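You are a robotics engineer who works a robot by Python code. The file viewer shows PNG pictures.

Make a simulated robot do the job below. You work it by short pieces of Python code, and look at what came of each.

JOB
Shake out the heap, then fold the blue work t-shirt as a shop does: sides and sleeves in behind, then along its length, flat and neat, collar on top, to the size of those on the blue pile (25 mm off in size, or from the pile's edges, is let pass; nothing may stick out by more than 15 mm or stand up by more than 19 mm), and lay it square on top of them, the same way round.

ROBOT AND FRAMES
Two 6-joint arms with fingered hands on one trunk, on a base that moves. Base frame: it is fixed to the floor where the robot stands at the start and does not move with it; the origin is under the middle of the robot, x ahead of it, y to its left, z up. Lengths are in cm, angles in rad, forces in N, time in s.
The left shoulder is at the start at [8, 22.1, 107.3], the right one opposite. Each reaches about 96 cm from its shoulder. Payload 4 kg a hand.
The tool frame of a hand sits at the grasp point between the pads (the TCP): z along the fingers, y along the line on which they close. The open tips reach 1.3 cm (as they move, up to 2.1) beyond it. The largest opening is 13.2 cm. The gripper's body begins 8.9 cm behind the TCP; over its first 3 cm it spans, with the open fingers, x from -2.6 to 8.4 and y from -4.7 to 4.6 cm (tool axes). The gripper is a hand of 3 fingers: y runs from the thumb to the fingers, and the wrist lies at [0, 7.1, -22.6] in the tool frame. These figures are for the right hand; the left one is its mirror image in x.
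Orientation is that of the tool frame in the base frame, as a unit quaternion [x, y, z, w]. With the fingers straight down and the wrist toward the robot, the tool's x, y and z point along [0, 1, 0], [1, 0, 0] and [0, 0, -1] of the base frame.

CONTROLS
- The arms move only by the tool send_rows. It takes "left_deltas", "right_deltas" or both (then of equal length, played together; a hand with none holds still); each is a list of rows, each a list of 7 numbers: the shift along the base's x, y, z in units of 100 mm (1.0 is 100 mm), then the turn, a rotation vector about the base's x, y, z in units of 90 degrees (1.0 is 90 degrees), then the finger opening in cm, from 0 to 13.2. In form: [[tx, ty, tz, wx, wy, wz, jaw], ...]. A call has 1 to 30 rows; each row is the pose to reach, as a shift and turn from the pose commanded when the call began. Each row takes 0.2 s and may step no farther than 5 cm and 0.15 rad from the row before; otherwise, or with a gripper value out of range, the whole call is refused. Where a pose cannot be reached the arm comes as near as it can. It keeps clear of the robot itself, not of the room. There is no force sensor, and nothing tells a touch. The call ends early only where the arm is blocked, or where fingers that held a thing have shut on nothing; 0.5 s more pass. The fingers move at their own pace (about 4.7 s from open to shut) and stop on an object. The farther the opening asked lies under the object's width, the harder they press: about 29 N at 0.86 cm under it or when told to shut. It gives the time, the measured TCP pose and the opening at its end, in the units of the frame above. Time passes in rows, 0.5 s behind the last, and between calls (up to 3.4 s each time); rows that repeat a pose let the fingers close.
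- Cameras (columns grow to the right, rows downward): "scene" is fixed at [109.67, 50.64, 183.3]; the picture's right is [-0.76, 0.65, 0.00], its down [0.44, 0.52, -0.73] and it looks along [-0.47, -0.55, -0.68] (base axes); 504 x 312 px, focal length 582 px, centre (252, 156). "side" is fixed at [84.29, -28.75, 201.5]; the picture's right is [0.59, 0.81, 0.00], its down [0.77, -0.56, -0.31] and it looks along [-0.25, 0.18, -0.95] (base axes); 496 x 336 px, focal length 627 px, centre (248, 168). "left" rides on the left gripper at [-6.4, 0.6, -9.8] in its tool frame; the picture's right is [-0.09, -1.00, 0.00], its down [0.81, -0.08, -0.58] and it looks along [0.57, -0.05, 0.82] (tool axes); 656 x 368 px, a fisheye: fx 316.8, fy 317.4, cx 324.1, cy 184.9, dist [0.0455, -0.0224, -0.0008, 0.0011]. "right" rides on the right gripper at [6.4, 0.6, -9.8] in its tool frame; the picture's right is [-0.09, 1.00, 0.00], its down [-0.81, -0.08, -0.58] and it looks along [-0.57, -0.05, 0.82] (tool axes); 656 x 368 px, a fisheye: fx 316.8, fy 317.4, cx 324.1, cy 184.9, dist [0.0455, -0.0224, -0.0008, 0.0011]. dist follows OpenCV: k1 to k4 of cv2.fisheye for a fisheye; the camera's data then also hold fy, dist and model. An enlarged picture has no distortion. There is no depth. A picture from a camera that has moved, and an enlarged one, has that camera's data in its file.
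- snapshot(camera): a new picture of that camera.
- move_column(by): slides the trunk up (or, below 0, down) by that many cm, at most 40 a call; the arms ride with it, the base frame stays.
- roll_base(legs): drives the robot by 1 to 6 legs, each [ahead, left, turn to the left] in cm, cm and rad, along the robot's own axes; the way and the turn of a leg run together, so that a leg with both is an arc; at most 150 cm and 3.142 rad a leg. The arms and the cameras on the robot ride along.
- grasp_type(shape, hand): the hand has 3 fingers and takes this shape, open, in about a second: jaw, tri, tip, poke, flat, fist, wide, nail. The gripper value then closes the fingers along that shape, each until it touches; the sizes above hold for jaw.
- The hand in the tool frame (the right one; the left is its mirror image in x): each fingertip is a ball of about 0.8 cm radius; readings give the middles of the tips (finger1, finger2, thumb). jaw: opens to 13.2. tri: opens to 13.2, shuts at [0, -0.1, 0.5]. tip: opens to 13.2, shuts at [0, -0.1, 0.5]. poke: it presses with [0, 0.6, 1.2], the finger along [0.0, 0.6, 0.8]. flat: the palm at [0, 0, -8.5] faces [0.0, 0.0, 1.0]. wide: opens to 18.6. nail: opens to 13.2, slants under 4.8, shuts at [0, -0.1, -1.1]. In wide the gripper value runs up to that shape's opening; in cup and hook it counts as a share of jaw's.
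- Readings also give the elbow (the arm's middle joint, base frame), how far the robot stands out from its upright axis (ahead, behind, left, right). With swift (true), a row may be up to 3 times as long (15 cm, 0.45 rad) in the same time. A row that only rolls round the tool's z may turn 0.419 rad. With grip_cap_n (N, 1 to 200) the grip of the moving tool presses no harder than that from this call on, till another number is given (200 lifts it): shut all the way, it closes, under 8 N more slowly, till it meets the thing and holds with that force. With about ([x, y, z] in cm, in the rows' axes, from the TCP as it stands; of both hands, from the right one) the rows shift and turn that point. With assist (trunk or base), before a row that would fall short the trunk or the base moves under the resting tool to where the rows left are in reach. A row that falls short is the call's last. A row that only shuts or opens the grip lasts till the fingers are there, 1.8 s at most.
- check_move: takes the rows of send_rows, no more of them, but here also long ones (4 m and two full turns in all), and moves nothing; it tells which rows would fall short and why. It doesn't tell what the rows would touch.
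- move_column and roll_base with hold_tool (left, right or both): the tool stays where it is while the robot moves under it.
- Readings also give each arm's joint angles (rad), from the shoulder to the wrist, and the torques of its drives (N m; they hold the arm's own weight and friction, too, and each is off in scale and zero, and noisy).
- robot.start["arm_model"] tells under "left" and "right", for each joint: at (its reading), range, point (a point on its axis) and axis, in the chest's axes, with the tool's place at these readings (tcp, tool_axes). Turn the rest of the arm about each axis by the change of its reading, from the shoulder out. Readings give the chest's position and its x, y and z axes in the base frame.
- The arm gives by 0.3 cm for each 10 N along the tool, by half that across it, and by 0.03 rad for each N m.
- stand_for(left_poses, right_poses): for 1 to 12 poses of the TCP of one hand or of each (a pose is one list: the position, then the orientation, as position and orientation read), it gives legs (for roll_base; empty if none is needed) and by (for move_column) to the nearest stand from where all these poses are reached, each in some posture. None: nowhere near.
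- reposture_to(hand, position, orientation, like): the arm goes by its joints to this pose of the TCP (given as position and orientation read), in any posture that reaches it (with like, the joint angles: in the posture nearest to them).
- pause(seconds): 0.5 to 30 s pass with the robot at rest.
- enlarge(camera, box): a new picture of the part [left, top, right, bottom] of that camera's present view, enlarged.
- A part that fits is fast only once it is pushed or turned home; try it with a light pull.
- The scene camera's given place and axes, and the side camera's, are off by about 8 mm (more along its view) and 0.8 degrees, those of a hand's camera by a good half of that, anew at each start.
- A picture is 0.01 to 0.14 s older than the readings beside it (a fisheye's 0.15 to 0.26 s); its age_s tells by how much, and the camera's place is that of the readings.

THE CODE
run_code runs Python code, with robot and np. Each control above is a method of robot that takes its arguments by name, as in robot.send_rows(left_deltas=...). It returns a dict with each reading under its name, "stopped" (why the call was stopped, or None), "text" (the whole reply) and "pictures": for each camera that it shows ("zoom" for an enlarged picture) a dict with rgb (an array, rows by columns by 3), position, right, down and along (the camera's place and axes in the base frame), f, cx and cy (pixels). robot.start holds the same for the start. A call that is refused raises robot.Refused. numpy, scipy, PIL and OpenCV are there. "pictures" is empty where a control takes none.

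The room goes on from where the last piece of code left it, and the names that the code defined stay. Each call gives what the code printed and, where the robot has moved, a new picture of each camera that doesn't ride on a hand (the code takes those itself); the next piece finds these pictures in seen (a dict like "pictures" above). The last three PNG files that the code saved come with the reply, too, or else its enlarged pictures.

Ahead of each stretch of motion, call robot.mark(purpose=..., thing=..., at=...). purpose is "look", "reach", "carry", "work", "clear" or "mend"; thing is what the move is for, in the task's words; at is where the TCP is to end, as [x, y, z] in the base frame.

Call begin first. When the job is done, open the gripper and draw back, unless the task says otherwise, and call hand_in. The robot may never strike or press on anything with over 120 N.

Request:
begin()

```text
The code runs in /workdir/runs/start0.
t: 0.0
left_position: [73.25, 22.1, 53.16]
left_orientation: [0.621, 0.621, 0.338, 0.339]
left_grip_width: 13.19
left_shape: jaw
left_fingertips: [[-1.15, 7.45, 0.48], [1.13, 7.36, 0.44], [0.01, -7.47, 0.41]]
left_joint angles: [0.0, 0.323, 0.0, 1.316, 0.0, -1.335, 0.0]
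left_joint torques: [0.26, 15.76, 0.22, 8.28, 0.11, 0.42, 0.05]
left_elbow: [23.5, 22.1, 72.9]
right_position: [26.75, -21.06, 112.87]
right_orientation: [0.707, 0.707, -0.001, 0.001]
right_grip_width: 13.19
right_shape: jaw
right_fingertips: [[1.23, 7.34, 0.45], [-1.2, 7.38, 0.44], [0.01, -7.54, 0.36]]
right_joint angles: [-0.042, 1.365, 0.0, 2.244, -0.028, 1.979, 0.023]
right_joint torques: [0.41, 11.38, -0.09, -1.87, 0.0, -0.37, -0.3]
right_elbow: [45.4, -20.5, 103.3]
trunk travel left (down, up): [-32.5, 51.5]
robot x, y, heading: [-0.18, -0.36, -0.003]
stands out: [79.0, 29.0, 29.0, 30.0]
chest position: [0.32, 0.01, 107.27]
chest axes: [[1.0, 0.0, -0.003], [0.0, 1.0, -0.0001], [0.003, 0.0001, 1.0]]
at 0 s; pictures: scene, side
```

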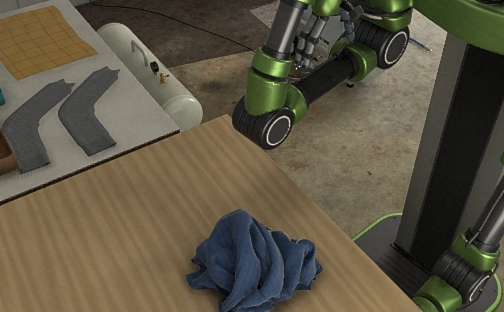

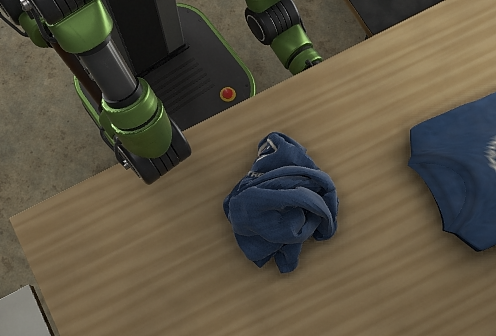

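```python
import json
from PIL import Image
print(robot.start.keys())
for k,v in robot.start.items():
    if k not in('pictures','text'): print(k, v)
for c in ['scene','side','left','right']:
    r=robot.snapshot(camera=c)
    p=r['pictures'][c]
    print(c,{k:v for k,v in p.items() if k!='rgb'})
    im=Image.fromarray(p['rgb'])
    if c in('left','right'): im.save(c+'.png')
```

```text
dict_keys(['stopped', 'text', 't', 'left_position', 'left_orientation', 'left_grip_width', 'left_shape', 'left_fingertips', 'left_joint angles', 'left_joint torques', 'left_elbow', 'right_position', 'right_orientation', 'right_grip_width', 'right_shape', 'right_fingertips', 'right_joint angles', 'right_joint torques', 'right_elbow', 'trunk travel left (down, up)', 'robot x, y, heading', 'stands out', 'chest position', 'chest axes', 'pictures', 'arm_model'])
stopped None
t 0.0
left_position [73.25, 22.1, 53.16]
left_orientation [0.621, 0.621, 0.338, 0.339]
left_grip_width 13.19
left_shape jaw
left_fingertips [[-1.15, 7.45, 0.48], [1.13, 7.36, 0.44], [0.01, -7.47, 0.41]]
left_joint angles [0.0, 0.323, 0.0, 1.316, 0.0, -1.335, 0.0]
left_joint torques [0.26, 15.76, 0.22, 8.28, 0.11, 0.42, 0.05]
left_elbow [23.5, 22.1, 72.9]
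right_position [26.75, -21.06, 112.87]
right_orientation [0.707, 0.707, -0.001, 0.001]
right_grip_width 13.19
right_shape jaw
right_fingertips [[1.23, 7.34, 0.45], [-1.2, 7.38, 0.44], [0.01, -7.54, 0.36]]
right_joint angles [-0.042, 1.365, 0.0, 2.244, -0.028, 1.979, 0.023]
right_joint torques [0.41, 11.38, -0.09, -1.87, 0.0, -0.37, -0.3]
right_elbow [45.4, -20.5, 103.3]
trunk travel left (down, up) [-32.5, 51.5]
robot x, y, heading [-0.18, -0.36, -0.003]
stands out [79.0, 29.0, 29.0, 30.0]
chest position [0.32, 0.01, 107.27]
chest axes [[1.0, 0.0, -0.003], [0.0, 1.0, -0.0001], [0.003, 0.0001, 1.0]]
arm_model {'left': {'at': [0.00017, 0.32323, 0.0, 1.31668, 0.0, -1.33605, 0.00035], 'range': [[-1.8675, 1.8675], [-1.15192, 2.16421], [0.0, 0.0], [0.03491, 2.56563], [-2.86234, 2.86234], [-2.00713, 2.00713], [-3.00197, 3.00197]], 'point': [[7.65, 22.08, 10.4], [7.68, 22.08, 0.04], [11.29, 22.08, -10.62], [23.29, 22.08, -34.27], [34.48, 22.08, -37.27], [57.68, 22.09, -35.59], [59.79, 22.09, -42.27]], 'axis': [[-0.003, -0.0001, 1.0], [0.0002, -1.0, -0.0001], [0.0, 0.0, 0.0], [0.0002, -1.0, -0.0001], [-0.9974, -0.0002, -0.072], [0.0002, -1.0, -0.0001], [-0.3021, -0.0002, 0.9533]], 'slides': [False, False, False, False, False, False, False], 'tcp': [72.93, 22.1, -53.66], 'tool_axes': [[-0.0006, 1.0, 0.0], [0.5361, 0.0003, 0.8442], [0.8442, 0.0005, -0.5361]]}, 'right': {'at': [-0.04119, 1.36415, 0.0, 2.24502, -0.02793, 1.97868, 0.02217], 'range': [[-1.8675, 1.8675], [-1.15192, 2.16421], [0.0, 0.0], [0.03491, 2.56563], [-2.86234, 2.86234], [-2.00713, 2.00713], [-3.00197, 3.00197]], 'point': [[7.65, -22.09, 10.4], [7.68, -22.09, 0.04], [18.69, -21.64, -2.24], [45.14, -20.55, -3.84], [43.56, -20.61, 7.64], [33.03, -21.04, 28.37], [28.56, -21.05, 22.98]], 'axis': [[0.003, 0.0001, -1.0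], [0.0411, -0.9992, 0.0001], [0.0, 0.0, 0.0], [0.0411, -0.9992, 0.0001], [-0.4529, -0.0186, 0.8914], [0.0163, -0.9998, -0.0126], [-0.6387, -0.0007, -0.7695]], 'slides': [False, False, False, False, False, False, False], 'tcp': [26.08, -21.07, 5.77], 'tool_axes': [[0.0007, 1.0, -0.0016], [1.0, -0.0007, 0.0054], [0.0054, -0.0016, -1.0]]}}
scene {'position': array([109.67,  50.64, 183.3 ]), 'right': array([-0.7597,  0.6503,  0.    ]), 'down': array([ 0.4445,  0.5192, -0.73  ]), 'along': array([-0.4747, -0.5545, -0.6835]), 'f': 582.2, 'cx': 252.0, 'cy': 156.0, 'age_s': 0.069}
side {'position': array([ 84.29, -28.75, 201.5 ]), 'right': array([0.5877, 0.8091, 0.    ]), 'down': array([ 0.7697, -0.5591, -0.3082]), 'along': array([-0.2494,  0.1812, -0.9513]), 'f': 627.0, 'cx': 248.0, 'cy': 168.0, 'age_s': 0.045}
left {'position': array([65.28, 15.69, 58.95]), 'right': array([-0.5392, -0.0934, -0.837 ]), 'down': array([-0.5247,  0.8147,  0.2471]), 'along': array([ 0.6588,  0.5725, -0.4882]), 'f': 316.8, 'cx': 324.1, 'cy': 184.9, 'fy': 317.4, 'dist': array([ 0.0455, -0.0224, -0.0008,  0.0011]), 'model': 'fisheye', 'age_s': 0.213}
right {'position': array([ 27.42, -14.7 , 122.71]), 'right': array([ 0.9956, -0.0936, -0.001 ]), 'down': array([-0.0759, -0.8132,  0.5769]), 'along': array([-0.0549, -0.5743, -0.8168]), 'f': 316.8, 'cx': 324.1, 'cy': 184.9, 'fy': 317.4, 'dist': array([ 0.0455, -0.0224, -0.0008,  0.0011]), 'model': 'fisheye', 'age_s': 0.182}
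at 0 s; pictures: left.png, right.png
```

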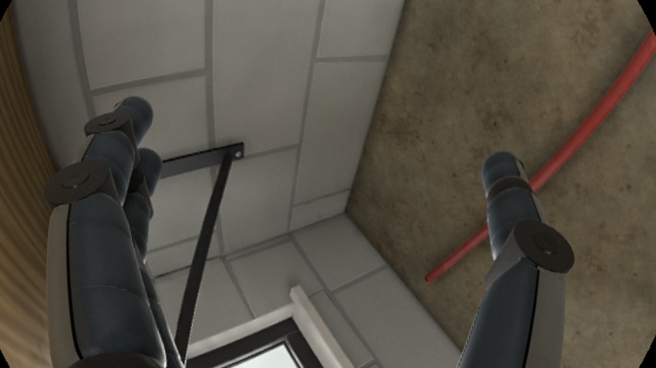

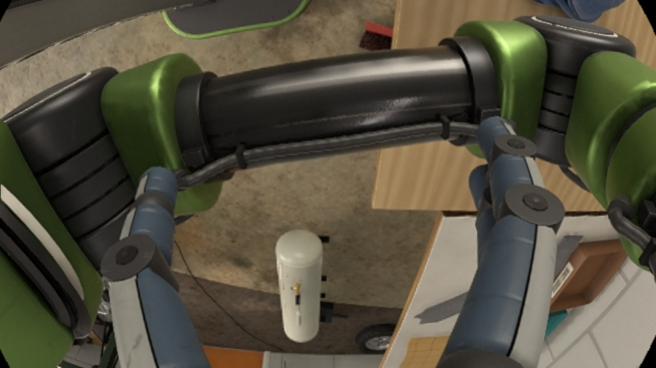

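```python
import cv2
from scipy.spatial.transform import Rotation as Rot
def ray(p,u,v):
    if p.get('model')=='fisheye':
        K=np.array([[p['f'],0,p['cx']],[0,p['fy'],p['cy']],[0,0,1]])
        xd=(u-p['cx'])/p['f']; yd=(v-p['cy'])/p['fy']
        thd=np.hypot(xd,yd); th=thd; k=p['dist']
        for i in range(20):
            th=thd/(1+k[0]*th**2+k[1]*th**4+k[2]*th**6+k[3]*th**8)
        s=np.sin(th)/max(thd,1e-9)
        d=p['right']*xd*s+p['down']*yd*s+p['along']*np.cos(th)
    else:
        d=p['right']*(u-p['cx'])/p['f']+p['down']*(v-p['cy'])/p['f']+p['along']
    return np.array(p['position']),d/np.linalg.norm(d)
def onz(p,u,v,z):
    o,d=ray(p,u,v); return o+d*(z-o[2])/d[2]
def tri(*obs):
    A=np.zeros((3,3));b=np.zeros(3);rs=[]
    for p,u,v in obs:
        o,d=ray(p,u,v);M=np.eye(3)-np.outer(d,d);A+=M;b+=M@o;rs.append((o,M))
    x=np.linalg.solve(A,b)
    return x,[float(np.linalg.norm(M@(x-o))) for o,M in rs]
def proj(p,X):
    X=np.asarray(X,float); d=X-p['position']
    x=d@p['right'];y=d@p['down'];z=d@p['along']
    if p.get('model')=='fisheye':
        r=np.hypot(x,y);th=np.arctan2(r,z);k=p['dist']
        thd=th*(1+k[0]*th**2+k[1]*th**4+k[2]*th**6+k[3]*th**8)
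        s=thd/np.maximum(r,1e-9)
        return np.stack([p['cx']+p['f']*x*s,p['cy']+p['fy']*y*s],-1)
    return np.stack([p['cx']+p['f']*x/z,p['cy']+p['f']*y/z],-1)
def snap(c): return robot.snapshot(camera=c)['pictures'][c]
def zoom(c,box): return robot.enlarge(camera=c,box=box)['pictures']['zoom']
np.set_printoptions(precision=2,suppress=True)
S0=snap('scene');D0=snap('side');R0=snap('right');L0=snap('left')
print(tri((S0,226,114),(D0,9,217)))
print(tri((S0,226,114),(D0,9,217),(R0,372,208)))
z1=zoom('side',[200,110,360,290]);z2=zoom('side',[370,70,496,270]);z3=zoom('scene',[170,190,340,312])
print(z1['rgb'].shape,z2['rgb'].shape,z3['rgb'].shape)
```

```text
(array([ 33.28, -49.79,  81.28]), [0.07146330844870799, 0.0714633084487266])
(array([ 32.69, -50.18,  80.43]), [0.31636076469250757, 0.34166622923174306, 0.2913986409790629])
(336, 496, 3) (336, 496, 3) (312, 504, 3)
at 0 s; pictures: 010_zoom.png, 011_zoom.png, 012_zoom.png
```

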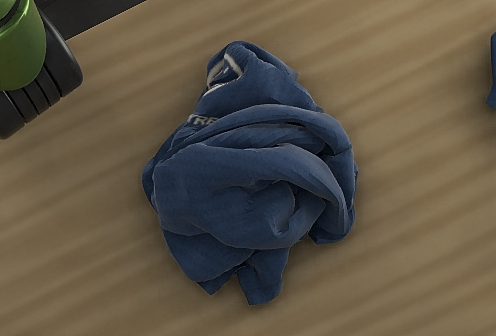

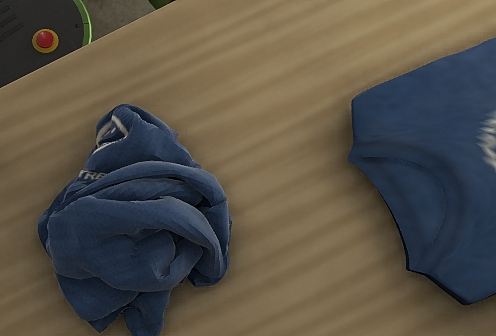

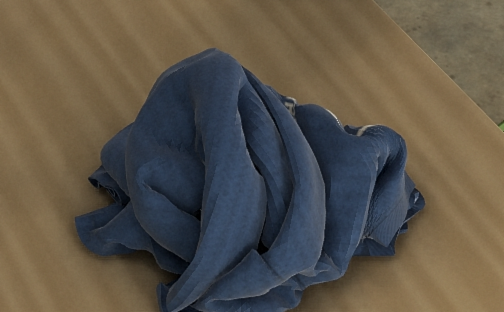

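```python
from PIL import ImageDraw
def ortho(p,z,x0=20,x1=120,y0=-70,y1=70,s=7,grid=10,name=None):
    # image: up = +x (away from the robot), left = +y
    H=int((x1-x0)*s);W=int((y1-y0)*s)
    vv,uu=np.mgrid[0:H,0:W]
    X=np.stack([x1-(vv+.5)/s,y1-(uu+.5)/s,np.full(vv.shape,float(z))],-1)
    uv=proj(p,X).astype(np.float32)
    im=cv2.remap(np.ascontiguousarray(p['rgb']),uv[...,0],uv[...,1],cv2.INTER_CUBIC)
    im[((X-p['position'])@p['along'])<0]=0
    I=Image.fromarray(im);d=ImageDraw.Draw(I,'RGBA')
    if grid:
        for x in np.arange(np.ceil(x0/grid)*grid,x1+.1,grid):
            d.line([(0,(x1-x)*s),(W,(x1-x)*s)],fill=(255,255,255,60));d.text((2,(x1-x)*s+1),'x%d'%x,fill=(255,255,0,255))
        for y in np.arange(np.ceil(y0/grid)*grid,y1+.1,grid):
            d.line([((y1-y)*s,0),((y1-y)*s,H)],fill=(255,255,255,60));d.text(((y1-y)*s+2,2),'y%d'%y,fill=(255,255,0,255))
    if name:I.save(name)
    return I
ortho(D0,80,name='a.png');ortho(S0,80,name='b.png');ortho(R0,80,name='c.png')
```

```text
at 0 s; pictures: a.png, b.png, c.png
```

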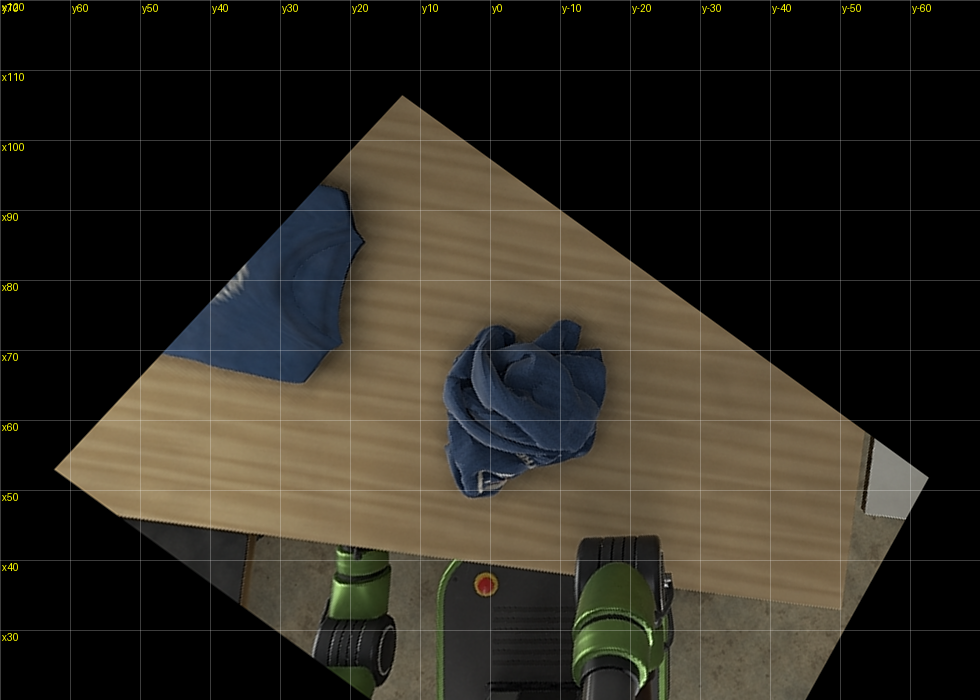

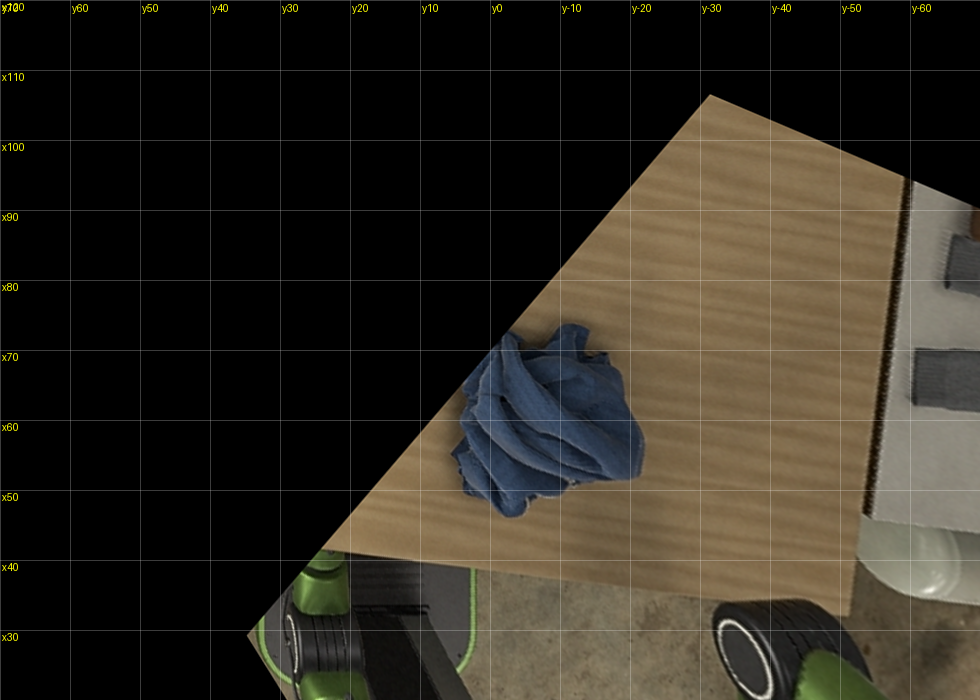

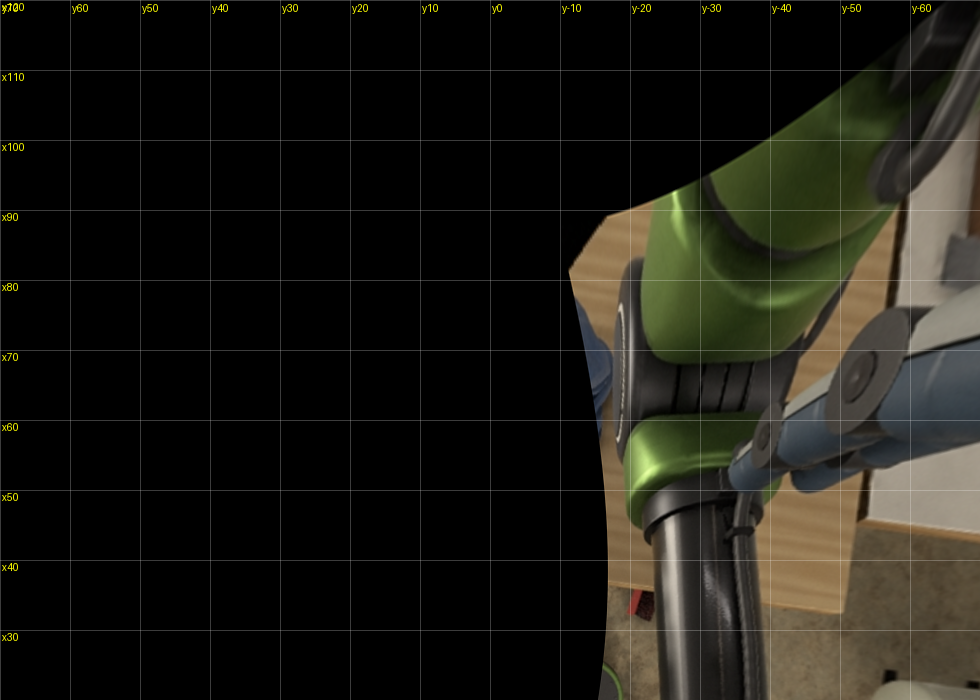

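```python
from scipy.optimize import least_squares
AM=robot.start['arm_model']
def fk(h,q):
    m=AM[h];R=np.eye(3);t=np.zeros(3);pts=[]
    for i in range(7):
        p=np.array(m['point'][i]);pts.append(R@p+t)
        a=np.array(m['axis'][i],float)
        if np.linalg.norm(a)<.5: continue
        a/=np.linalg.norm(a)
        Ri=Rot.from_rotvec(a*(q[i]-m['at'][i])).as_matrix()
        t=R@(p-Ri@p)+t;R=R@Ri
    T=np.array(m['tool_axes']).T
    return R@np.array(m['tcp'])+t,R@T,np.array(pts)
ST=dict(robot.start)
def chest(st=None):
    st=st or ST
    return np.array(st['chest position']),np.array(st['chest axes']).T
def fkw(h,q,ch=None):
    c,C=ch or chest();p,R,pts=fk(h,q);return C@p+c,C@R,pts@C.T+c
IDX=[0,1,3,4,5,6]
def ik(h,p,R,q0,ch=None):
    rg=np.array(AM[h]['range'])[IDX];q0=np.array(q0,float)
    def f(x):
        q=np.zeros(7);q[IDX]=x;pp,RR,_=fkw(h,q,ch)
        return np.r_[pp-p,20*Rot.from_matrix(RR@R.T).as_rotvec()]
    s=least_squares(f,np.clip(q0[IDX],rg[:,0]+1e-3,rg[:,1]-1e-3),bounds=(rg[:,0],rg[:,1]),xtol=1e-5,ftol=1e-5,max_nfev=40)
    q=np.zeros(7);q[IDX]=s.x;return q,np.linalg.norm(s.fun)
for h in['left','right']:
    p,R,pts=fkw(h,ST[h+'_joint angles']);print(p,R,pts,sep='\n')
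print(Rot.from_quat(ST['left_orientation']).as_matrix())
def Rpitch(a): # fingers tilted forward by a from straight down
    return Rot.from_rotvec([0,-a,0]).as_matrix()@np.array([[0,1,0],[1,0,0],[0,0,-1.]])
q=np.array(ST['left_joint angles'])
path=[([73.25,22.1,53.16],1.0),([60,22.1,53],.9),([48,22.1,54],.7),([38,22.1,56],.5),([30,22.1,60],.3),([28,22.1,70],.3),([28,22.1,80],.3),([30,22.1,90],.3),([38,22.1,100],.3),([50,22.1,105],.3)]
for dz in [0,20]:
  c,C=chest();ch=(c+[0,0,dz],C);q=np.array(ST['left_joint angles'])
  for p,a in path:
    q,e=ik('left',np.array(p),Rpitch(a),q,ch);pts=fkw('left',q,ch)[2];print(p,a,q,round(e,2),pts[3],pts[5])
z=zoom('side',[230,0,430,110])
```

```text
[73.08 22.09 53.36]
[[-0.    0.54  0.84]
 [ 1.    0.    0.  ]
 [ 0.    0.84 -0.54]]
[[  8.    22.09 117.64]
 [  8.    22.09 107.28]
 [ 11.58  22.09  96.61]
 [ 23.5   22.08  72.92]
 [ 34.68  22.08  69.88]
 [ 57.88  22.09  71.47]
 [ 59.97  22.09  64.78]]
[ 26.43 -21.05 113.  ]
[[ 0.  1.  0.]
 [ 1. -0. -0.]
 [-0.  0. -1.]]
[[  8.   -22.08 117.65]
 [  8.   -22.08 107.29]
 [ 19.   -21.62 104.99]
 [ 45.45 -20.51 103.33]
 [ 43.91 -20.57 114.81]
 [ 33.44 -21.01 135.58]
 [ 28.96 -21.02 130.2 ]]
[[ 0.    0.54  0.84]
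 [ 1.    0.   -0.  ]
 [-0.    0.84 -0.54]]
[73.25, 22.1, 53.16] 1.0 [ 0.    0.33  0.    1.3   0.   -1.33 -0.  ] 0.0 [23.72 22.09 73.02] [58.09 22.1  71.31]
[60, 22.1, 53] 0.9 [ 0.    0.02  0.    1.74  0.   -1.56 -0.  ] 0.0 [12.42 22.08 69.85] [46.73 22.1  72.57]
[48, 22.1, 54] 0.7 [ 0.   -0.18  0.    2.04  0.   -1.86 -0.  ] 0.0 [ 5.01 22.08 69.71] [38.88 22.1  75.82]
[38, 22.1, 56] 0.5 [ 0.   -0.38  0.    2.26 -0.   -2.01 -0.  ] 1.73 [-2.29 22.08 71.02] [31.4  22.1  78.06]
[30, 22.1, 60] 0.3 [ 0.   -0.63  0.    2.49 -0.   -2.01 -0.  ] 5.6 [-10.88  22.07  74.66] [22.97 22.1  80.86]
[28, 22.1, 70] 0.3 [ 0.   -0.64  0.    2.57 -0.   -2.01 -0.  ] 11.27 [-11.24  22.07  74.87] [22.12 22.1  83.32]
[28, 22.1, 80] 0.3 [-0.   -0.54  0.    2.57 -0.   -2.01 -0.  ] 19.71 [-7.86 22.09 73.09] [24.48 22.08 84.87]
[30, 22.1, 90] 0.3 [-0.44 -0.37  0.    2.57 -0.45 -2.01  0.33] 26.96 [-1.21 26.38 70.99] [26.   13.69 87.81]
[38, 22.1, 100] 0.3 [-0.43  0.02  0.    2.57 -0.95 -2.01 -0.18] 29.28 [12.05 20.22 69.86] [31.43 11.3  96.87]
[50, 22.1, 105] 0.3 [-0.19  0.23  0.    2.57 -0.5  -2.01 -0.21] 27.32 [20.14 19.76 71.67] [ 34.93  16.92 102.62]
[73.25, 22.1, 53.16] 1.0 [ 0.    0.63  0.    0.21  0.   -0.53 -0.  ] 3.01 [33.09 22.09 99.16] [56.   22.1  73.47]
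[60, 22.1, 53] 0.9 [ 0.    0.6   0.    0.03  0.   -0.45 -0.  ] 4.79 [32.38 22.09 98.54] [49.69 22.1  68.79]
[48, 22.1, 54] 0.7 [ 0.    0.63  0.    0.03 -0.   -0.95 -0.  ] 11.14 [33.11 22.09 99.17] [51.18 22.1  69.88]
[38, 22.1, 56] 0.5 [ 0.    0.64  0.    0.03 -0.   -1.38 -0.  ] 14.57 [33.31 22.09 99.35] [51.59 22.1  70.19]
[30, 22.1, 60] 0.3 [ 0.    0.63  0.    0.03 -0.   -1.7  -0.  ] 17.15 [33.05 22.09 99.12] [51.05 22.1  69.79]
[28, 22.1, 70] 0.3 [ 0.    0.72  0.    0.03 -0.   -2.01 -0.  ] 22.99 [ 35.45  22.09 101.45] [55.99 22.11 73.84]
[28, 22.1, 80] 0.3 [ 0.    0.79  0.    0.03 -0.   -2.01 -0.  ] 28.95 [ 37.2   22.1  103.45] [59.63 22.11 77.35]
[30, 22.1, 90] 0.3 [ 0.    0.92  0.    0.03 -0.   -2.01 -0.  ] 34.7 [ 40.07  22.1  107.48] [65.73 22.11 84.54]
[38, 22.1, 100] 0.3 [ 0.    1.19  0.    0.03 -0.   -2.01 -0.  ] 35.5 [ 44.19  22.1  116.75] [ 75.04  22.12 101.49]
[50, 22.1, 105] 0.3 [ 0.    1.41  0.    0.03 -0.   -2.01 -0.  ] 27.77 [ 45.62  22.09 124.85] [ 79.04  22.1  116.63]
at 0 s; pictures: 013_zoom.png
```

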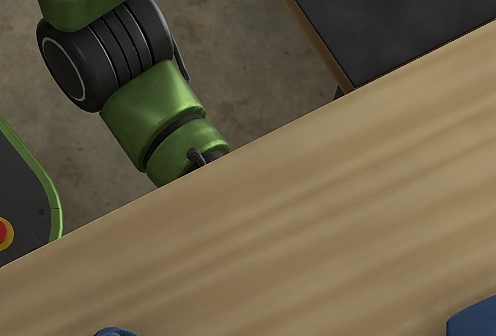

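```python
q0=np.array(ST['left_joint angles'])
q1=np.array([0,-0.72,0,2.2,0,-1.75,0])
for s in np.linspace(0,1,11):
    q=q0+(q1-q0)*s; q[3]=q0[3]+(q1[3]-q0[3])*min(1,s*1.0)
    p,R,pts=fkw('left',q);print(q[[1,3,5]],'el',pts[3][[0,2]],pts[4][[0,2]],'wr',pts[5][[0,2]],'tcp',p[[0,2]],'fing',(p+R@[0,8.3,1])[[0,2]],'z',R[:,2])
def Rt(yaw,tilt=0,tdir=0):
    # yaw: heading of tool y (thumb->fingers); tilt: fingers lean toward heading tdir
    R=Rot.from_rotvec([0,0,yaw]).as_matrix()@np.array([[0,1,0],[1,0,0],[0,0,-1.]])
    ax=np.array([np.sin(tdir),-np.cos(tdir),0])
    return Rot.from_rotvec(ax*tilt).as_matrix()@R
def ikm(h,p,R,ch=None,seeds=None):
    best=[]
    for s in seeds or [[0,.6,0,1.,a,b,c] for a,b in[(0,-1.4),(1.2,-1.4),(-1.2,-1.4)] for c in(-2,0,2)]:
        q,e=ik(h,np.array(p,float),R,s,ch)
        if e<.05: return q
    return None
c,C=chest()
for dz in[25,35,45]:
    ch=(c+[0,0,dz],C);print('shoulder z',107+dz)
    for yaw in [0,45,90,135,180,-135,-90,-45]:
        row=''
        for y in[-45,-22,0,20]:
            for x in[20,30,40,50,60,70]:
                row+='o' if ikm('right',[x,y,81],Rt(np.radians(yaw)),ch) is not None else '.'
            row+=' '
        print('%5d'%yaw,row)
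```

```text
[ 0.32  1.32 -1.33] el [23.5  72.92] [34.68 69.88] wr [57.88 71.47] tcp [73.08 53.36] fing [78.39 59.81] z [ 0.84  0.   -0.54]
[ 0.22  1.4  -1.38] el [19.84 71.5 ] [30.97 68.28] wr [54.2 69.5] tcp [68.33 50.54] fing [74.   56.68] z [ 0.81  0.   -0.59]
[ 0.11  1.49 -1.42] el [16.05 70.46] [27.12 67.06] wr [50.37 67.91] tcp [63.39 48.18] fing [69.41 53.98] z [ 0.78  0.   -0.63]
[ 0.01  1.58 -1.46] el [12.17 69.82] [23.19 66.25] wr [46.45 66.73] tcp [58.32 46.28] fing [64.66 51.73] z [ 0.74  0.   -0.67]
[-0.09  1.67 -1.5 ] el [ 8.25 69.59] [19.21 65.84] wr [42.47 65.95] tcp [53.15 44.86] fing [59.79 49.93] z [ 0.7   0.   -0.72]
[-0.2   1.76 -1.54] el [ 4.32 69.77] [15.22 65.85] wr [38.48 65.59] tcp [47.93 43.91] fing [54.85 48.6 ] z [ 0.66  0.   -0.76]
[-0.3   1.85 -1.58] el [ 0.44 70.36] [11.27 66.26] wr [34.53 65.63] tcp [42.72 43.45] fing [49.9  47.74] z [ 0.61  0.   -0.79]
[-0.41  1.93 -1.63] el [-3.37 71.35] [ 7.4  67.08] wr [30.64 66.08] tcp [37.55 43.47] fing [44.96 47.33] z [ 0.56  0.   -0.83]
[-0.51  2.02 -1.67] el [-7.05 72.72] [ 3.65 68.29] wr [26.87 66.92] tcp [32.47 43.95] fing [40.09 47.38] z [ 0.52  0.   -0.86]
[-0.62  2.11 -1.71] el [-10.56  74.48] [ 0.07 69.87] wr [23.26 68.14] tcp [27.53 44.88] fing [35.34 47.87] z [ 0.47  0.   -0.88]
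[-0.72  2.2  -1.75] el [-13.88  76.59] [-3.32 71.81] wr [19.84 69.71] tcp [22.77 46.25] fing [30.74 48.78] z [ 0.42  0.   -0.91]
shoulder z 132
    0 ...... ...... ...... ...o.. 
   45 oo..o. ...... ...... ...... 
   90 oooooo ..oooo ....o. ...o.. 
  135 o.oooo oooooo .ooooo ..oo.. 
  180 oooooo ...... oooooo ooooo. 
 -135 .ooooo oooooo o.oooo ooo.o. 
  -90 ....o. ..oooo oooooo ooooo. 
  -45 ...... ...... oo..o. oooo.. 
shoulder z 142
    0 ...... ...... ...... ooo... 
   45 ooooo. ....o. ...... ..o... 
   90 ooooo. ooooo. ...oo. ..o... 
  135 o.oooo oooooo ooooo. oooo.. 
  180 oooooo ...... oooooo oooo.. 
 -135 ooooo. oooooo o.oooo ooo.o. 
  -90 ...oo. ooooo. ooooo. oooo.. 
  -45 ...... ....o. ooooo. oooo.. 
shoulder z 152
    0 ooo... o..o.. ooo... oo.... 
   45 oooo.. oooo.. ..o... o..... 
   90 oooo.. ooooo. oooo.. o..... 
  135 o.ooo. ooooo. oooo.. oo.... 
  180 ooooo. ...... ooooo. ooo... 
 -135 oooo.. ooooo. o.ooo. ooo... 
  -90 oooo.. ooooo. oooo.. ooo... 
  -45 ..o... oooo.. oooo.. ooo...
at 0 s; pictures: none, as the robot has not moved
```

```python
from scipy.spatial.transform import Slerp
CMD={}
def sync(hs=('left','right')):
    for h in hs:
        j=CMD[h][2] if h in CMD else 13.2
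        CMD[h]=[np.array(ST[h+'_position'],float),Rot.from_quat(ST[h+'_orientation']).as_matrix(),j]
sync()
def upd(r,show=True):
    for k,v in r.items():
        if k not in('pictures','text'): ST[k]=v
    if r.get('stopped'): print('STOPPED:',r['stopped'])
    if show: status()
    return r
def status():
    for h in['left','right']:
        print(h,ST[h+'_position'],'w',ST[h+'_grip_width'],'q',np.round(ST[h+'_joint angles'],2),'cmd',CMD[h][0])
    print('t',ST['t'],'chest',ST['chest position'],'base',ST['robot x, y, heading'])
def torows(h,poses):
    p0,R0,_=CMD[h]
    return [[*map(float,(np.array(p)-p0)/10),*map(float,Rot.from_matrix(R@R0.T).as_rotvec()/(np.pi/2)),float(j)] for p,R,j in poses]
def play(L=None,Rr=None,show=True,**kw):
    P={h:list(v) for h,v in(('left',L),('right',Rr)) if v}
    n=max(len(v) for v in P.values())
    for h in P: P[h]+= [P[h][-1]]*(n-len(P[h]))
    k=int(np.ceil(n/30));m=int(np.ceil(n/k))
    for i in range(0,n,m):
        r=robot.send_rows(**{h+'_deltas':torows(h,P[h][i:i+m]) for h in P},**kw)
        upd(r,False)
        for h in P:
            p,R,j=P[h][i:i+m][-1];CMD[h]=[np.array(p,float),R,j]
        if r.get('stopped'):
            print(r['text'][:900]);sync(P.keys());break
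    if show: status()
    return r
def check(L=None,Rr=None):
    P={h:list(v) for h,v in(('left',L),('right',Rr)) if v}
    n=max(len(v) for v in P.values())
    for h in P: P[h]+= [P[h][-1]]*(n-len(P[h]))
    idx=np.unique(np.round(np.linspace(0,n-1,min(n,30))).astype(int))
    r=robot.check_move(**{h+'_deltas':torows(h,[P[h][i] for i in idx]) for h in P});print(r['text'][:1200]);return r
def qpath(h,qs,n,jaw=13.2):
    from scipy.interpolate import PchipInterpolator
    qs=np.array(qs,float);f=PchipInterpolator(np.linspace(0,1,len(qs)),qs)
    pa,Ra,_=fkw(h,qs[0]);dp=CMD[h][0]-pa
    out=[]
    for s in np.linspace(0,1,n+1)[1:]:
        p,R,_=fkw(h,f(s));out.append((p+dp,R,jaw))
    return out
def steps(h,P):
    pp=[CMD[h]]+list(P)
    return max(np.linalg.norm(np.array(a[0])-b[0]) for a,b in zip(pp,pp[1:])),max(Rot.from_matrix(a[1]@b[1].T).magnitude() for a,b in zip(pp,pp[1:]))
qs=[q0,[0,-.2,0,1.88,0,-1.65,0],[0,-.68,0,2.3,0,-1.9,0]]
for q in qs:
    p,R,pts=fkw('left',q);print('el',pts[3][[0,2]],pts[4][[0,2]],'wr',pts[5][[0,2]],'tcp',p[[0,2]],'fing',(p+R@[0,8.3,1])[[0,2]],'z',R[:,2])
PL=qpath('left',qs,14);print(steps('left',PL));r=check(PL)
```

```text
el [23.5  72.92] [34.68 69.88] wr [57.88 71.47] tcp [73.08 53.36] fing [78.39 59.81] z [ 0.84  0.   -0.54]
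el [ 4.27 69.78] [15.56 67.19] wr [38.68 69.73] tcp [48.41 48.18] fing [55.27 52.96] z [ 0.67  0.   -0.75]
el [-12.63  75.74] [-1.52 72.48] wr [21.72 73.63] tcp [24.41 50.14] fing [32.4 52.6] z [ 0.41  0.   -0.91]
(np.float64(3.6322862362298047), 0.046387010276745896)
every row is in reach
left fingertips at the last pose, as now bent (base frame): [[31.5, 20.9, 52.6], [31.5, 23.3, 52.6], [17.8, 22.1, 46.6]]
at 0 s; pictures: scene, side
```

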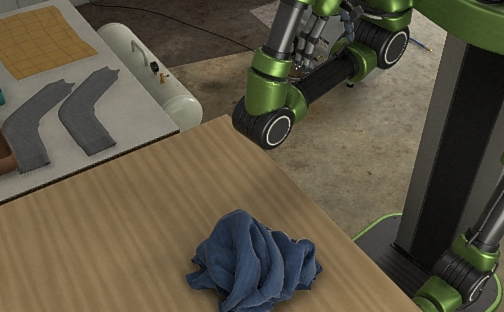

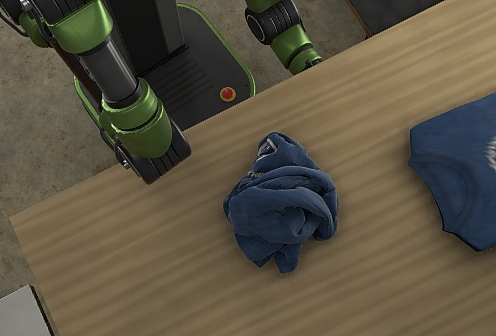

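```python
robot.mark(purpose='clear',thing='left hand out from under the table',at=[24.6,22.1,50])
r=play(PL)
if not r['stopped'] and ST['left_position'][0]<27:
    robot.mark(purpose='reach',thing='heap of the blue work t-shirt',at=[24.6,22.1,88])
    r=upd(robot.move_column(by=38),False);sync();status()
    L1=snap('left');R1=snap('right');Image.fromarray(L1['rgb']).save('l.png');Image.fromarray(R1['rgb']).save('r.png')
```

```text
left [24.57, 22.09, 49.98] w 13.19 q [ 0.   -0.68  0.    2.3   0.   -1.89  0.  ] cmd [24.58 22.1  49.94]
right [26.76, -21.07, 112.88] w 13.19 q [-0.04  1.36  0.    2.24 -0.03  1.98  0.02] cmd [ 26.75 -21.06 112.87]
t 3.5 chest [0.16, -0.0, 107.27] base [-0.18, -0.36, -0.003]
left [24.61, 22.15, 87.92] w 13.19 q [ 0.   -0.68  0.    2.3  -0.   -1.89 -0.  ] cmd [24.61 22.15 87.92]
right [26.79, -21.06, 150.78] w 13.19 q [-0.04  1.36  0.    2.24 -0.03  1.98  0.02] cmd [ 26.79 -21.06 150.78]
t 8.7 chest [0.21, 0.0, 145.27] base [-0.18, -0.36, -0.003]
at 9 s; pictures: scene, side, l.png, r.png
```

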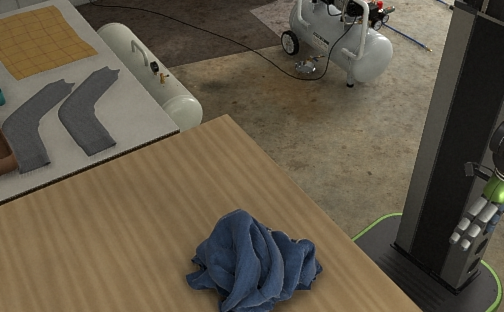

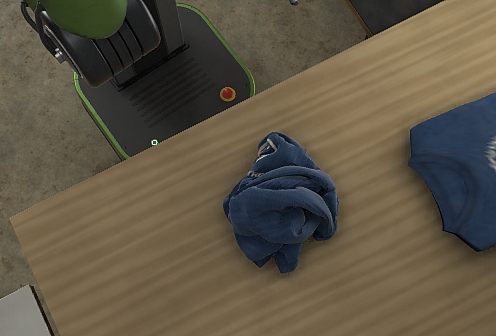

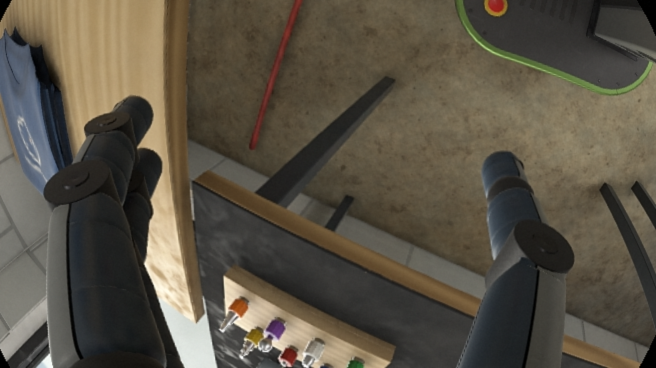

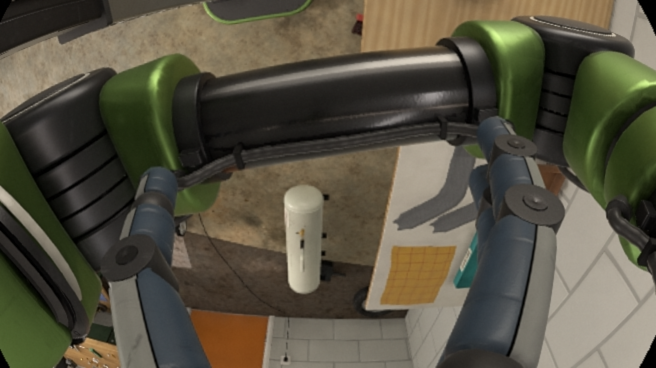

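```python
S1=seen['scene'];D1=seen['side']
print('leg foot',onz(L1,390,78,0),onz(L1,349,197,0),onz(L1,606,185,0),onz(L1,636,184,0))
print('side table corner',tri((L1,195,181),(D1,368,36)), onz(L1,195,181,78),onz(L1,655,352,78),onz(L1,200,320,80))
print('pole',onz(L1,254,148,1),onz(L1,299,0,1),onz(L0,428,279,1),onz(L0,655,45,1))
print('table far edge',onz(R1,614,10,80),onz(R1,612,25,80))
print('wall foot',onz(L0,346,212,0),onz(L0,406,0,0))
ortho(R1,80,x0=10,x1=140,y0=-100,y1=30,name='a.png')
z=zoom('left',[0,10,160,210])
Image.fromarray(z['rgb']).save('b.png')
```

```text
leg foot [39.4 40.7  0. ] [46.25 89.87  0.  ] [-40.55  51.78   0.  ] [-51.92  47.14   0.  ]
side table corner (array([42.58, 34.62, 78.04]), [0.1534757107551844, 0.15347571075519628]) [42.67 34.86 78.  ] [-10.78  36.99  78.  ] [46.8  63.43 80.  ]
pole [89.88 80.68  1.  ] [72.43 20.44  1.  ] [90.56 81.45  1.  ] [67.15  9.57  1.  ]
table far edge [116.93 -14.18  80.  ] [116.74 -19.21  80.  ]
wall foot [129.99  87.07   0.  ] [120.91  15.95   0.  ]
at 9 s; pictures: a.png, b.png
```

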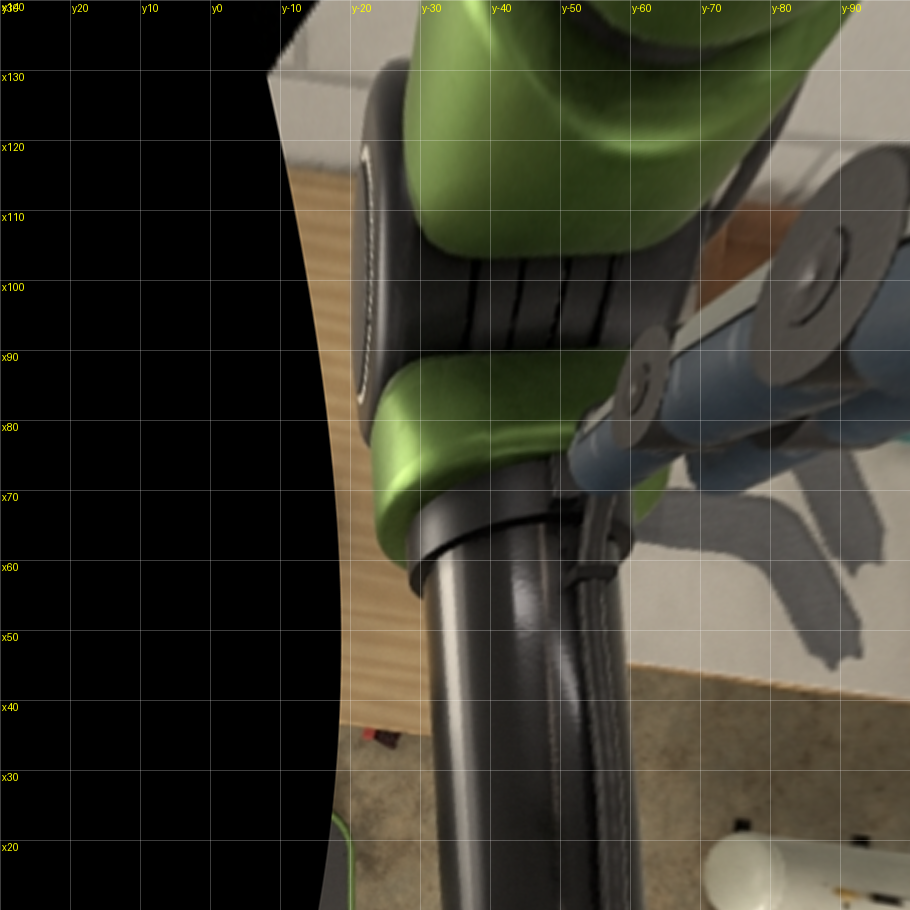

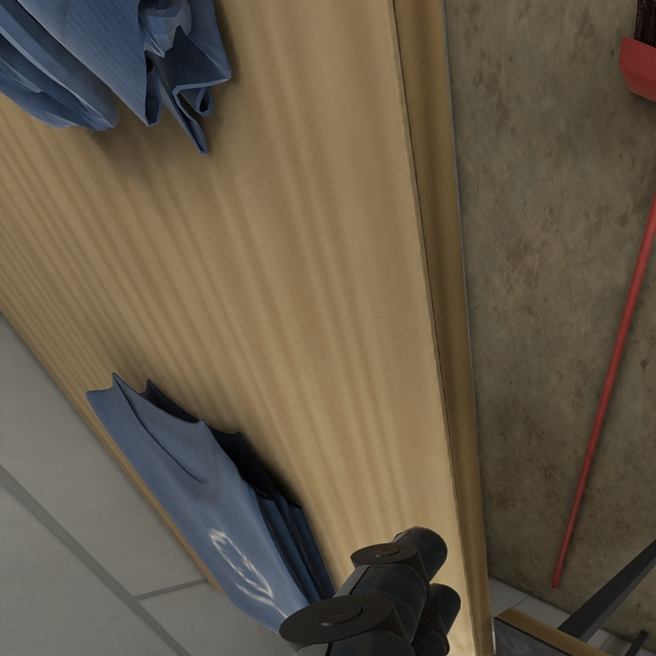

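```python
print('broom',[onz(R0,u,v,3) for u,v in[(362,47),(366,22),(391,48),(391,28)]],onz(R1,355,17,3),onz(R1,360,35,3))
def big(c,box,name,k=2):
    z=zoom(c,box);im=Image.fromarray(z['rgb']);g=np.array(im).astype(float)/255
    g=np.clip(g*1.25,0,1)**0.8
    Image.fromarray((g*255).astype(np.uint8)).resize((im.width*k,im.height*k),Image.LANCZOS).save(name);return z
z1=big('side',[225,125,335,200],'a.png');z2=big('side',[220,190,345,280],'b.png');z3=big('scene',[180,205,330,312],'c.png')
```

```text
broom [array([ 39.23, -37.95,   3.  ]), array([ 41.21, -28.6 ,   3.  ]), array([ 50.15, -38.89,   3.  ]), array([ 50.34, -31.25,   3.  ])] [ 40.41 -30.22   3.  ] [ 42.26 -39.21   3.  ]
at 9 s; pictures: a.png, b.png, c.png
```

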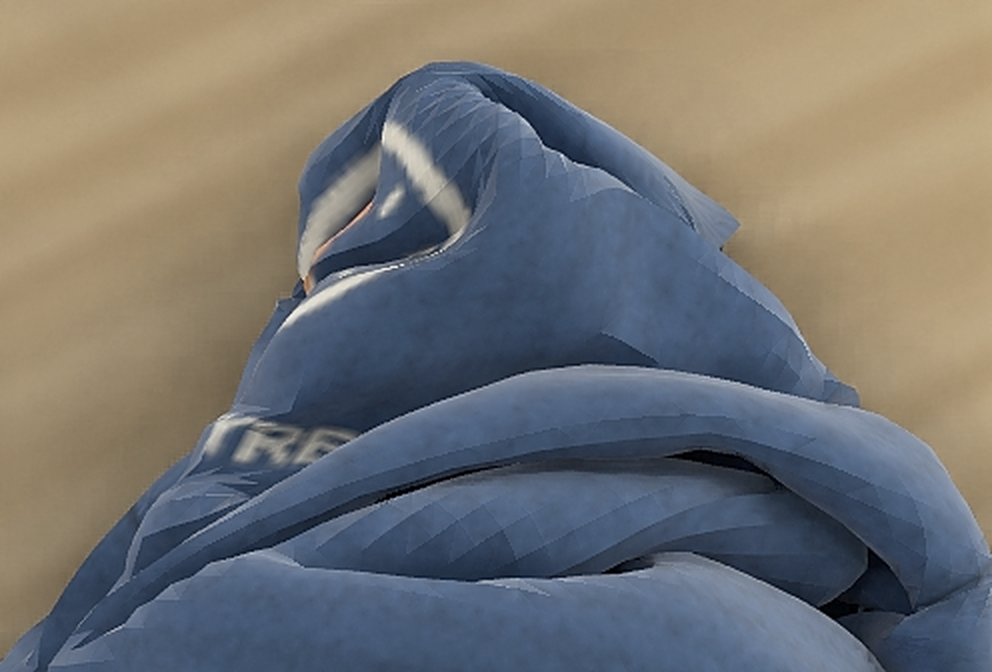

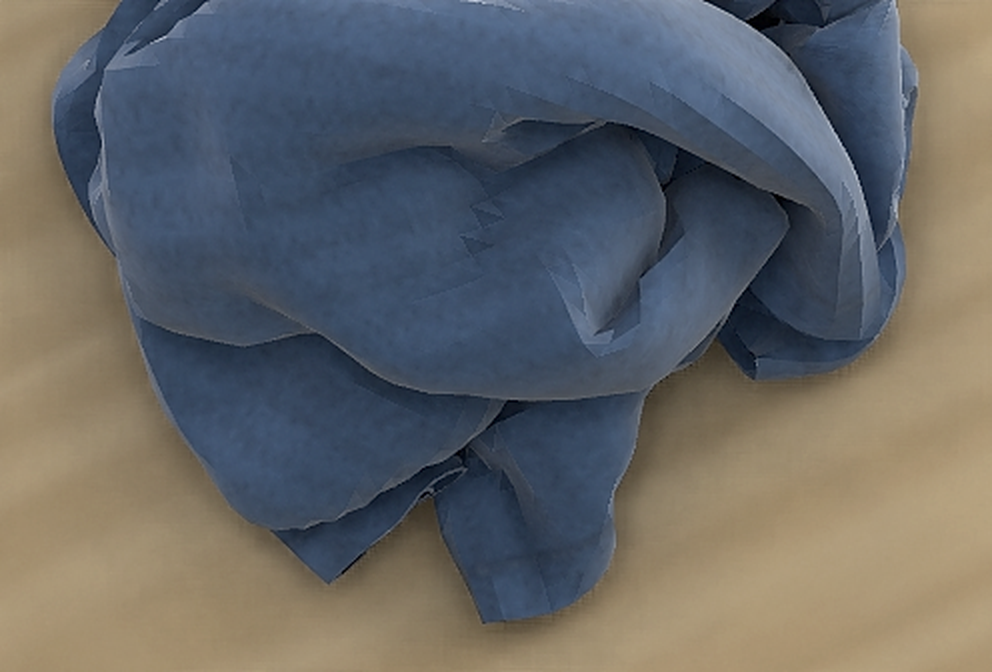

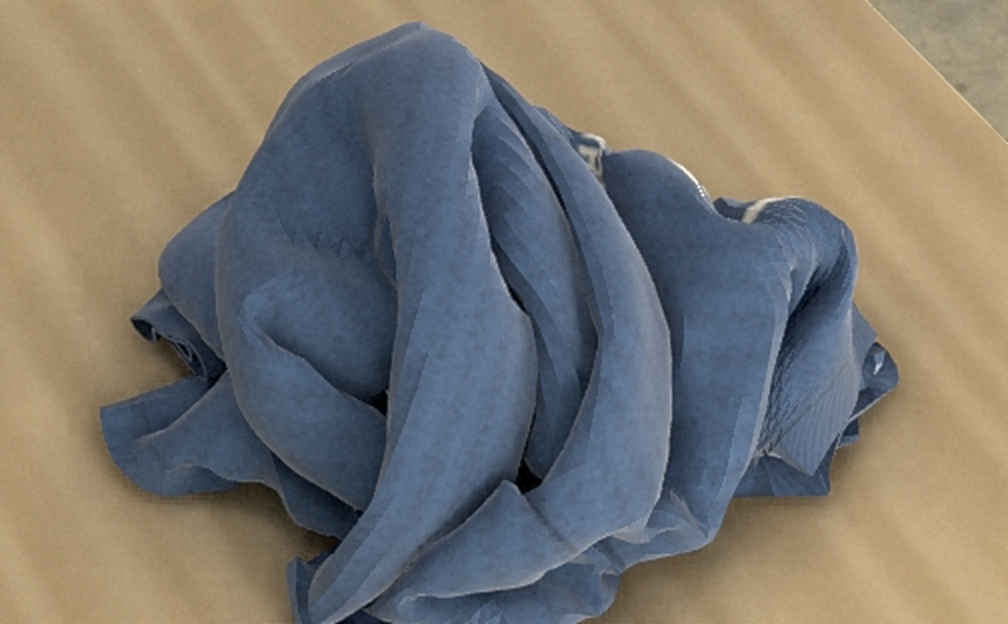

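```python
print('estop',tri((D1,228,94),(L1,496,5)))
for z in[12,18,24]:
    print(z,[onz(D1,u,v,z)[:2] for u,v in[(255,90),(245,65),(200,12),(125,158),(78,85),(75,75)]],[onz(L1,u,v,z)[:2] for u,v in[(458,5),(480,45),(620,93),(655,75)]],[onz(R1,u,v,z)[:2] for u,v in[(205,8),(225,20),(290,15),(312,0)]])
for h,p,R in[('left',[58,22,118],Rt(np.radians(30),.55)),('left',[55,22,112],Rt(np.radians(0),.7)),('left',[55,15,110],Rt(np.radians(90),.2)),('left',[52,4,84],Rt(np.radians(90),0)),('right',[50,-30,110],Rt(np.radians(-90),.2)),('right',[72,-12,81],Rt(np.radians(-90),.3))]:
    print(h,p,ikm(h,p,R))
```

```text
estop (array([15.77, 13.06, 27.56]), [0.3859426732943863, 0.38594267329438753])
12 [array([14.01, 25.17]), array([ 4.62, 27.88]), array([-20.99,  27.23]), array([  8.81, -22.46]), array([-21.99, -21.29]), array([-25.72, -20.19])] [array([23.38, 14.58]), array([15.93, 23.03]), array([-24.46,  21.73]), array([-33.44,  12.74])] [array([-27.59, -15.68]), array([-19.11, -23.21]), array([ 10.92, -25.66]), array([ 21.38, -19.99])]
18 [array([16.24, 23.47]), array([ 7.14, 26.09]), array([-17.65,  25.46]), array([ 11.2 , -22.66]), array([-18.62, -21.53]), array([-22.24, -20.47])] [array([23.22, 14.66]), array([16.29, 22.51]), array([-21.25,  21.31]), array([-29.59,  12.96])] [array([-25.37, -15.64]), array([-17.23, -22.87]), array([ 11.59, -25.21]), array([ 21.63, -19.78])]
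24 [array([18.46, 21.76]), array([ 9.67, 24.3 ]), array([-14.32,  23.68]), array([ 13.59, -22.86]), array([-15.26, -21.76]), array([-18.75, -20.74])] [array([23.06, 14.74]), array([16.66, 22.  ]), array([-18.04,  20.89]), array([-25.74,  13.17])] [array([-23.15, -15.6 ]), array([-15.35, -22.52]), array([ 12.26, -24.77]), array([ 21.87, -19.57])]
left [58, 22, 118] None
left [55, 22, 112] None
left [55, 15, 110] [-0.    0.32  0.    2.02  0.78 -2.    1.96]
left [52, 4, 84] [-0.24  0.2   0.    1.4   0.68 -1.44  1.78]
right [50, -30, 110] None
right [72, -12, 81] [-0.05  0.72  0.    0.43 -2.3   1.01 -2.04]
at 9 s; pictures: none, as the robot has not moved
```

```python
ql=np.array(ST['left_joint angles']);qr=np.array(ST['right_joint angles'])
qlT=[0.1,0.5,0,1.8,0,-1.9,0]
p,R,pts=fkw('left',qlT);print(p,R[:,2],pts[3])
qrT,e=ik('right',np.array([52,-32,112.]),Rt(np.radians(-90),.35),[0,.3,0,1.9,-.7,-1.8,-1.7]);print(qrT,e)
qm=[-0.15,0.75,0,2.1,-.3,0.2,-.7]
PR=qpath('right',[qr,qm,qrT],42,7.0);print(steps('right',PR));print(np.array([p for p,_,_ in PR])[::4])
PL=qpath('left',[ql,[0.03,-.1,0,2.2,0,-1.95,0],qlT],20);print(steps('left',PL));print(np.array([p for p,_,_ in PL])[::3])
```

```text
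[ 73.81  28.69 117.7 ] [ 0.89  0.09 -0.45] [ 29.14  24.2  114.24]
[ 0.44  0.2   0.    2.16  0.95 -2.01  1.64] 2.9921671700490067
(np.float64(5.22036363721319), 0.23735065739740707)
[[ 25.37 -19.28 151.14]
 [ 21.13 -13.53 155.59]
 [ 21.04  -9.89 162.69]
 [ 25.76  -7.94 169.52]
 [ 34.45  -7.26 173.74]
 [ 45.43  -7.46 173.81]
 [ 56.34 -10.42 169.39]
 [ 65.64 -17.39 160.86]
 [ 71.68 -26.07 147.13]
 [ 70.16 -31.86 128.87]
 [ 57.58 -31.85 113.31]]
(np.float64(3.1251957080933868), 0.048426414318997864)
[[ 27.57  22.18  88.87]
 [ 36.08  22.37  92.15]
 [ 44.14  22.78  96.23]
 [ 51.82  23.41 101.35]
 [ 58.94  24.39 106.58]
 [ 65.64  25.9  111.22]
 [ 71.97  27.92 115.92]]
at 9 s; pictures: none, as the robot has not moved
```

```python
qrT=[0.25,0.4,0,1.75,0.85,-1.75,1.55]
p,R,pts=fkw('right',qrT);print(p,R,pts[3])
qm=[0.12,0.72,0,2.05,.35,0.1,.7]
PR=qpath('right',[qr,qm,qrT],44,7.0);print(steps('right',PR));print(np.array([p for p,_,_ in PR])[::4])
qlT=[0.08,0.3,0,1.9,0,-1.97,0]
p,R,pts=fkw('left',qlT);print(p,R[:,2],pts[3])
PL=qpath('left',[ql,[0.03,-.15,0,2.2,0,-1.95,0],qlT],24);print(steps('left',PL))
r=check(PL,PR)
```

```text
[ 65.89 -26.39 108.24] [[ 0.89 -0.05  0.46]
 [-0.07 -1.    0.03]
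 [ 0.45 -0.06 -0.89]] [ 25.47 -26.57 112.26]
(np.float64(3.8803258986170253), 0.13201319013765636)
[[ 25.17 -21.73 151.  ]
 [ 20.47 -24.56 154.9 ]
 [ 20.33 -27.56 161.9 ]
 [ 25.7  -30.6  169.02]
 [ 35.84 -33.43 173.36]
 [ 48.61 -35.63 172.95]
 [ 61.4  -36.76 167.17]
 [ 71.78 -36.5  156.24]
 [ 77.52 -34.71 142.06]
 [ 77.6  -31.73 127.37]
 [ 72.48 -28.4  114.9 ]]
[ 66.17  26.75 108.56] [ 0.8   0.06 -0.6 ] [ 22.6   23.25 110.62]
(np.float64(2.6375211270284904), 0.043289599483840806)
right hand would fall short: row 2, 3, 4, 5, 6, 7, 18 (row 2: the arm would meet the robot's body; short by 0.6 cm and 0.052 rad; another posture of the arm reaches the last pose; with assist the robot looks for a place from which the rows are in reach)
left fingertips at the last pose, as now bent (base frame): [[71.2, 25.9, 114.2], [71.0, 28.3, 114.2], [62.1, 26.4, 102.4]]
right fingertips at the last pose, as now bent (base frame): [[67.0, -33.8, 107.9], [64.8, -33.6, 106.8], [66.6, -18.9, 108.4]]
at 9 s; pictures: scene, side
```

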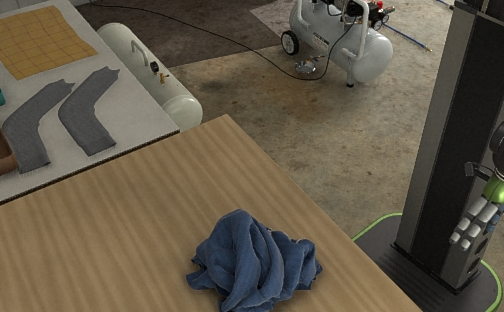

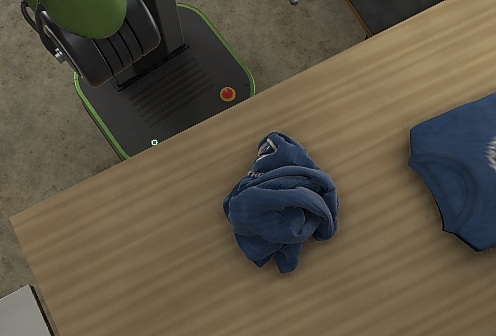

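```python
qrT=[0.3,0.4,0,1.75,0.85,-1.75,1.55]
p,R,pts=fkw('right',qrT);print(p)
robot.mark(purpose='reach',thing='heap of the blue work t-shirt',at=[float(x) for x in p])
try:
    r=upd(robot.reposture_to(hand='right',position=[float(x) for x in p],orientation=[float(x) for x in Rot.from_matrix(R).as_quat()],like=qrT),False);sync();status()
except robot.Refused as e:
    print('refused',e)
```

```text
[ 65.6  -29.28 108.24]
left [24.63, 22.05, 88.0] w 13.19 q [ 0.   -0.68  0.    2.3   0.   -1.89  0.  ] cmd [24.63 22.05 88.  ]
right [65.64, -29.29, 108.2] w 13.19 q [ 0.3   0.4   0.    1.76  0.85 -1.75  1.55] cmd [ 65.64 -29.29 108.2 ]
t 15.7 chest [0.2, -0.05, 145.27] base [-0.18, -0.36, -0.003]
at 16 s; pictures: scene, side
```

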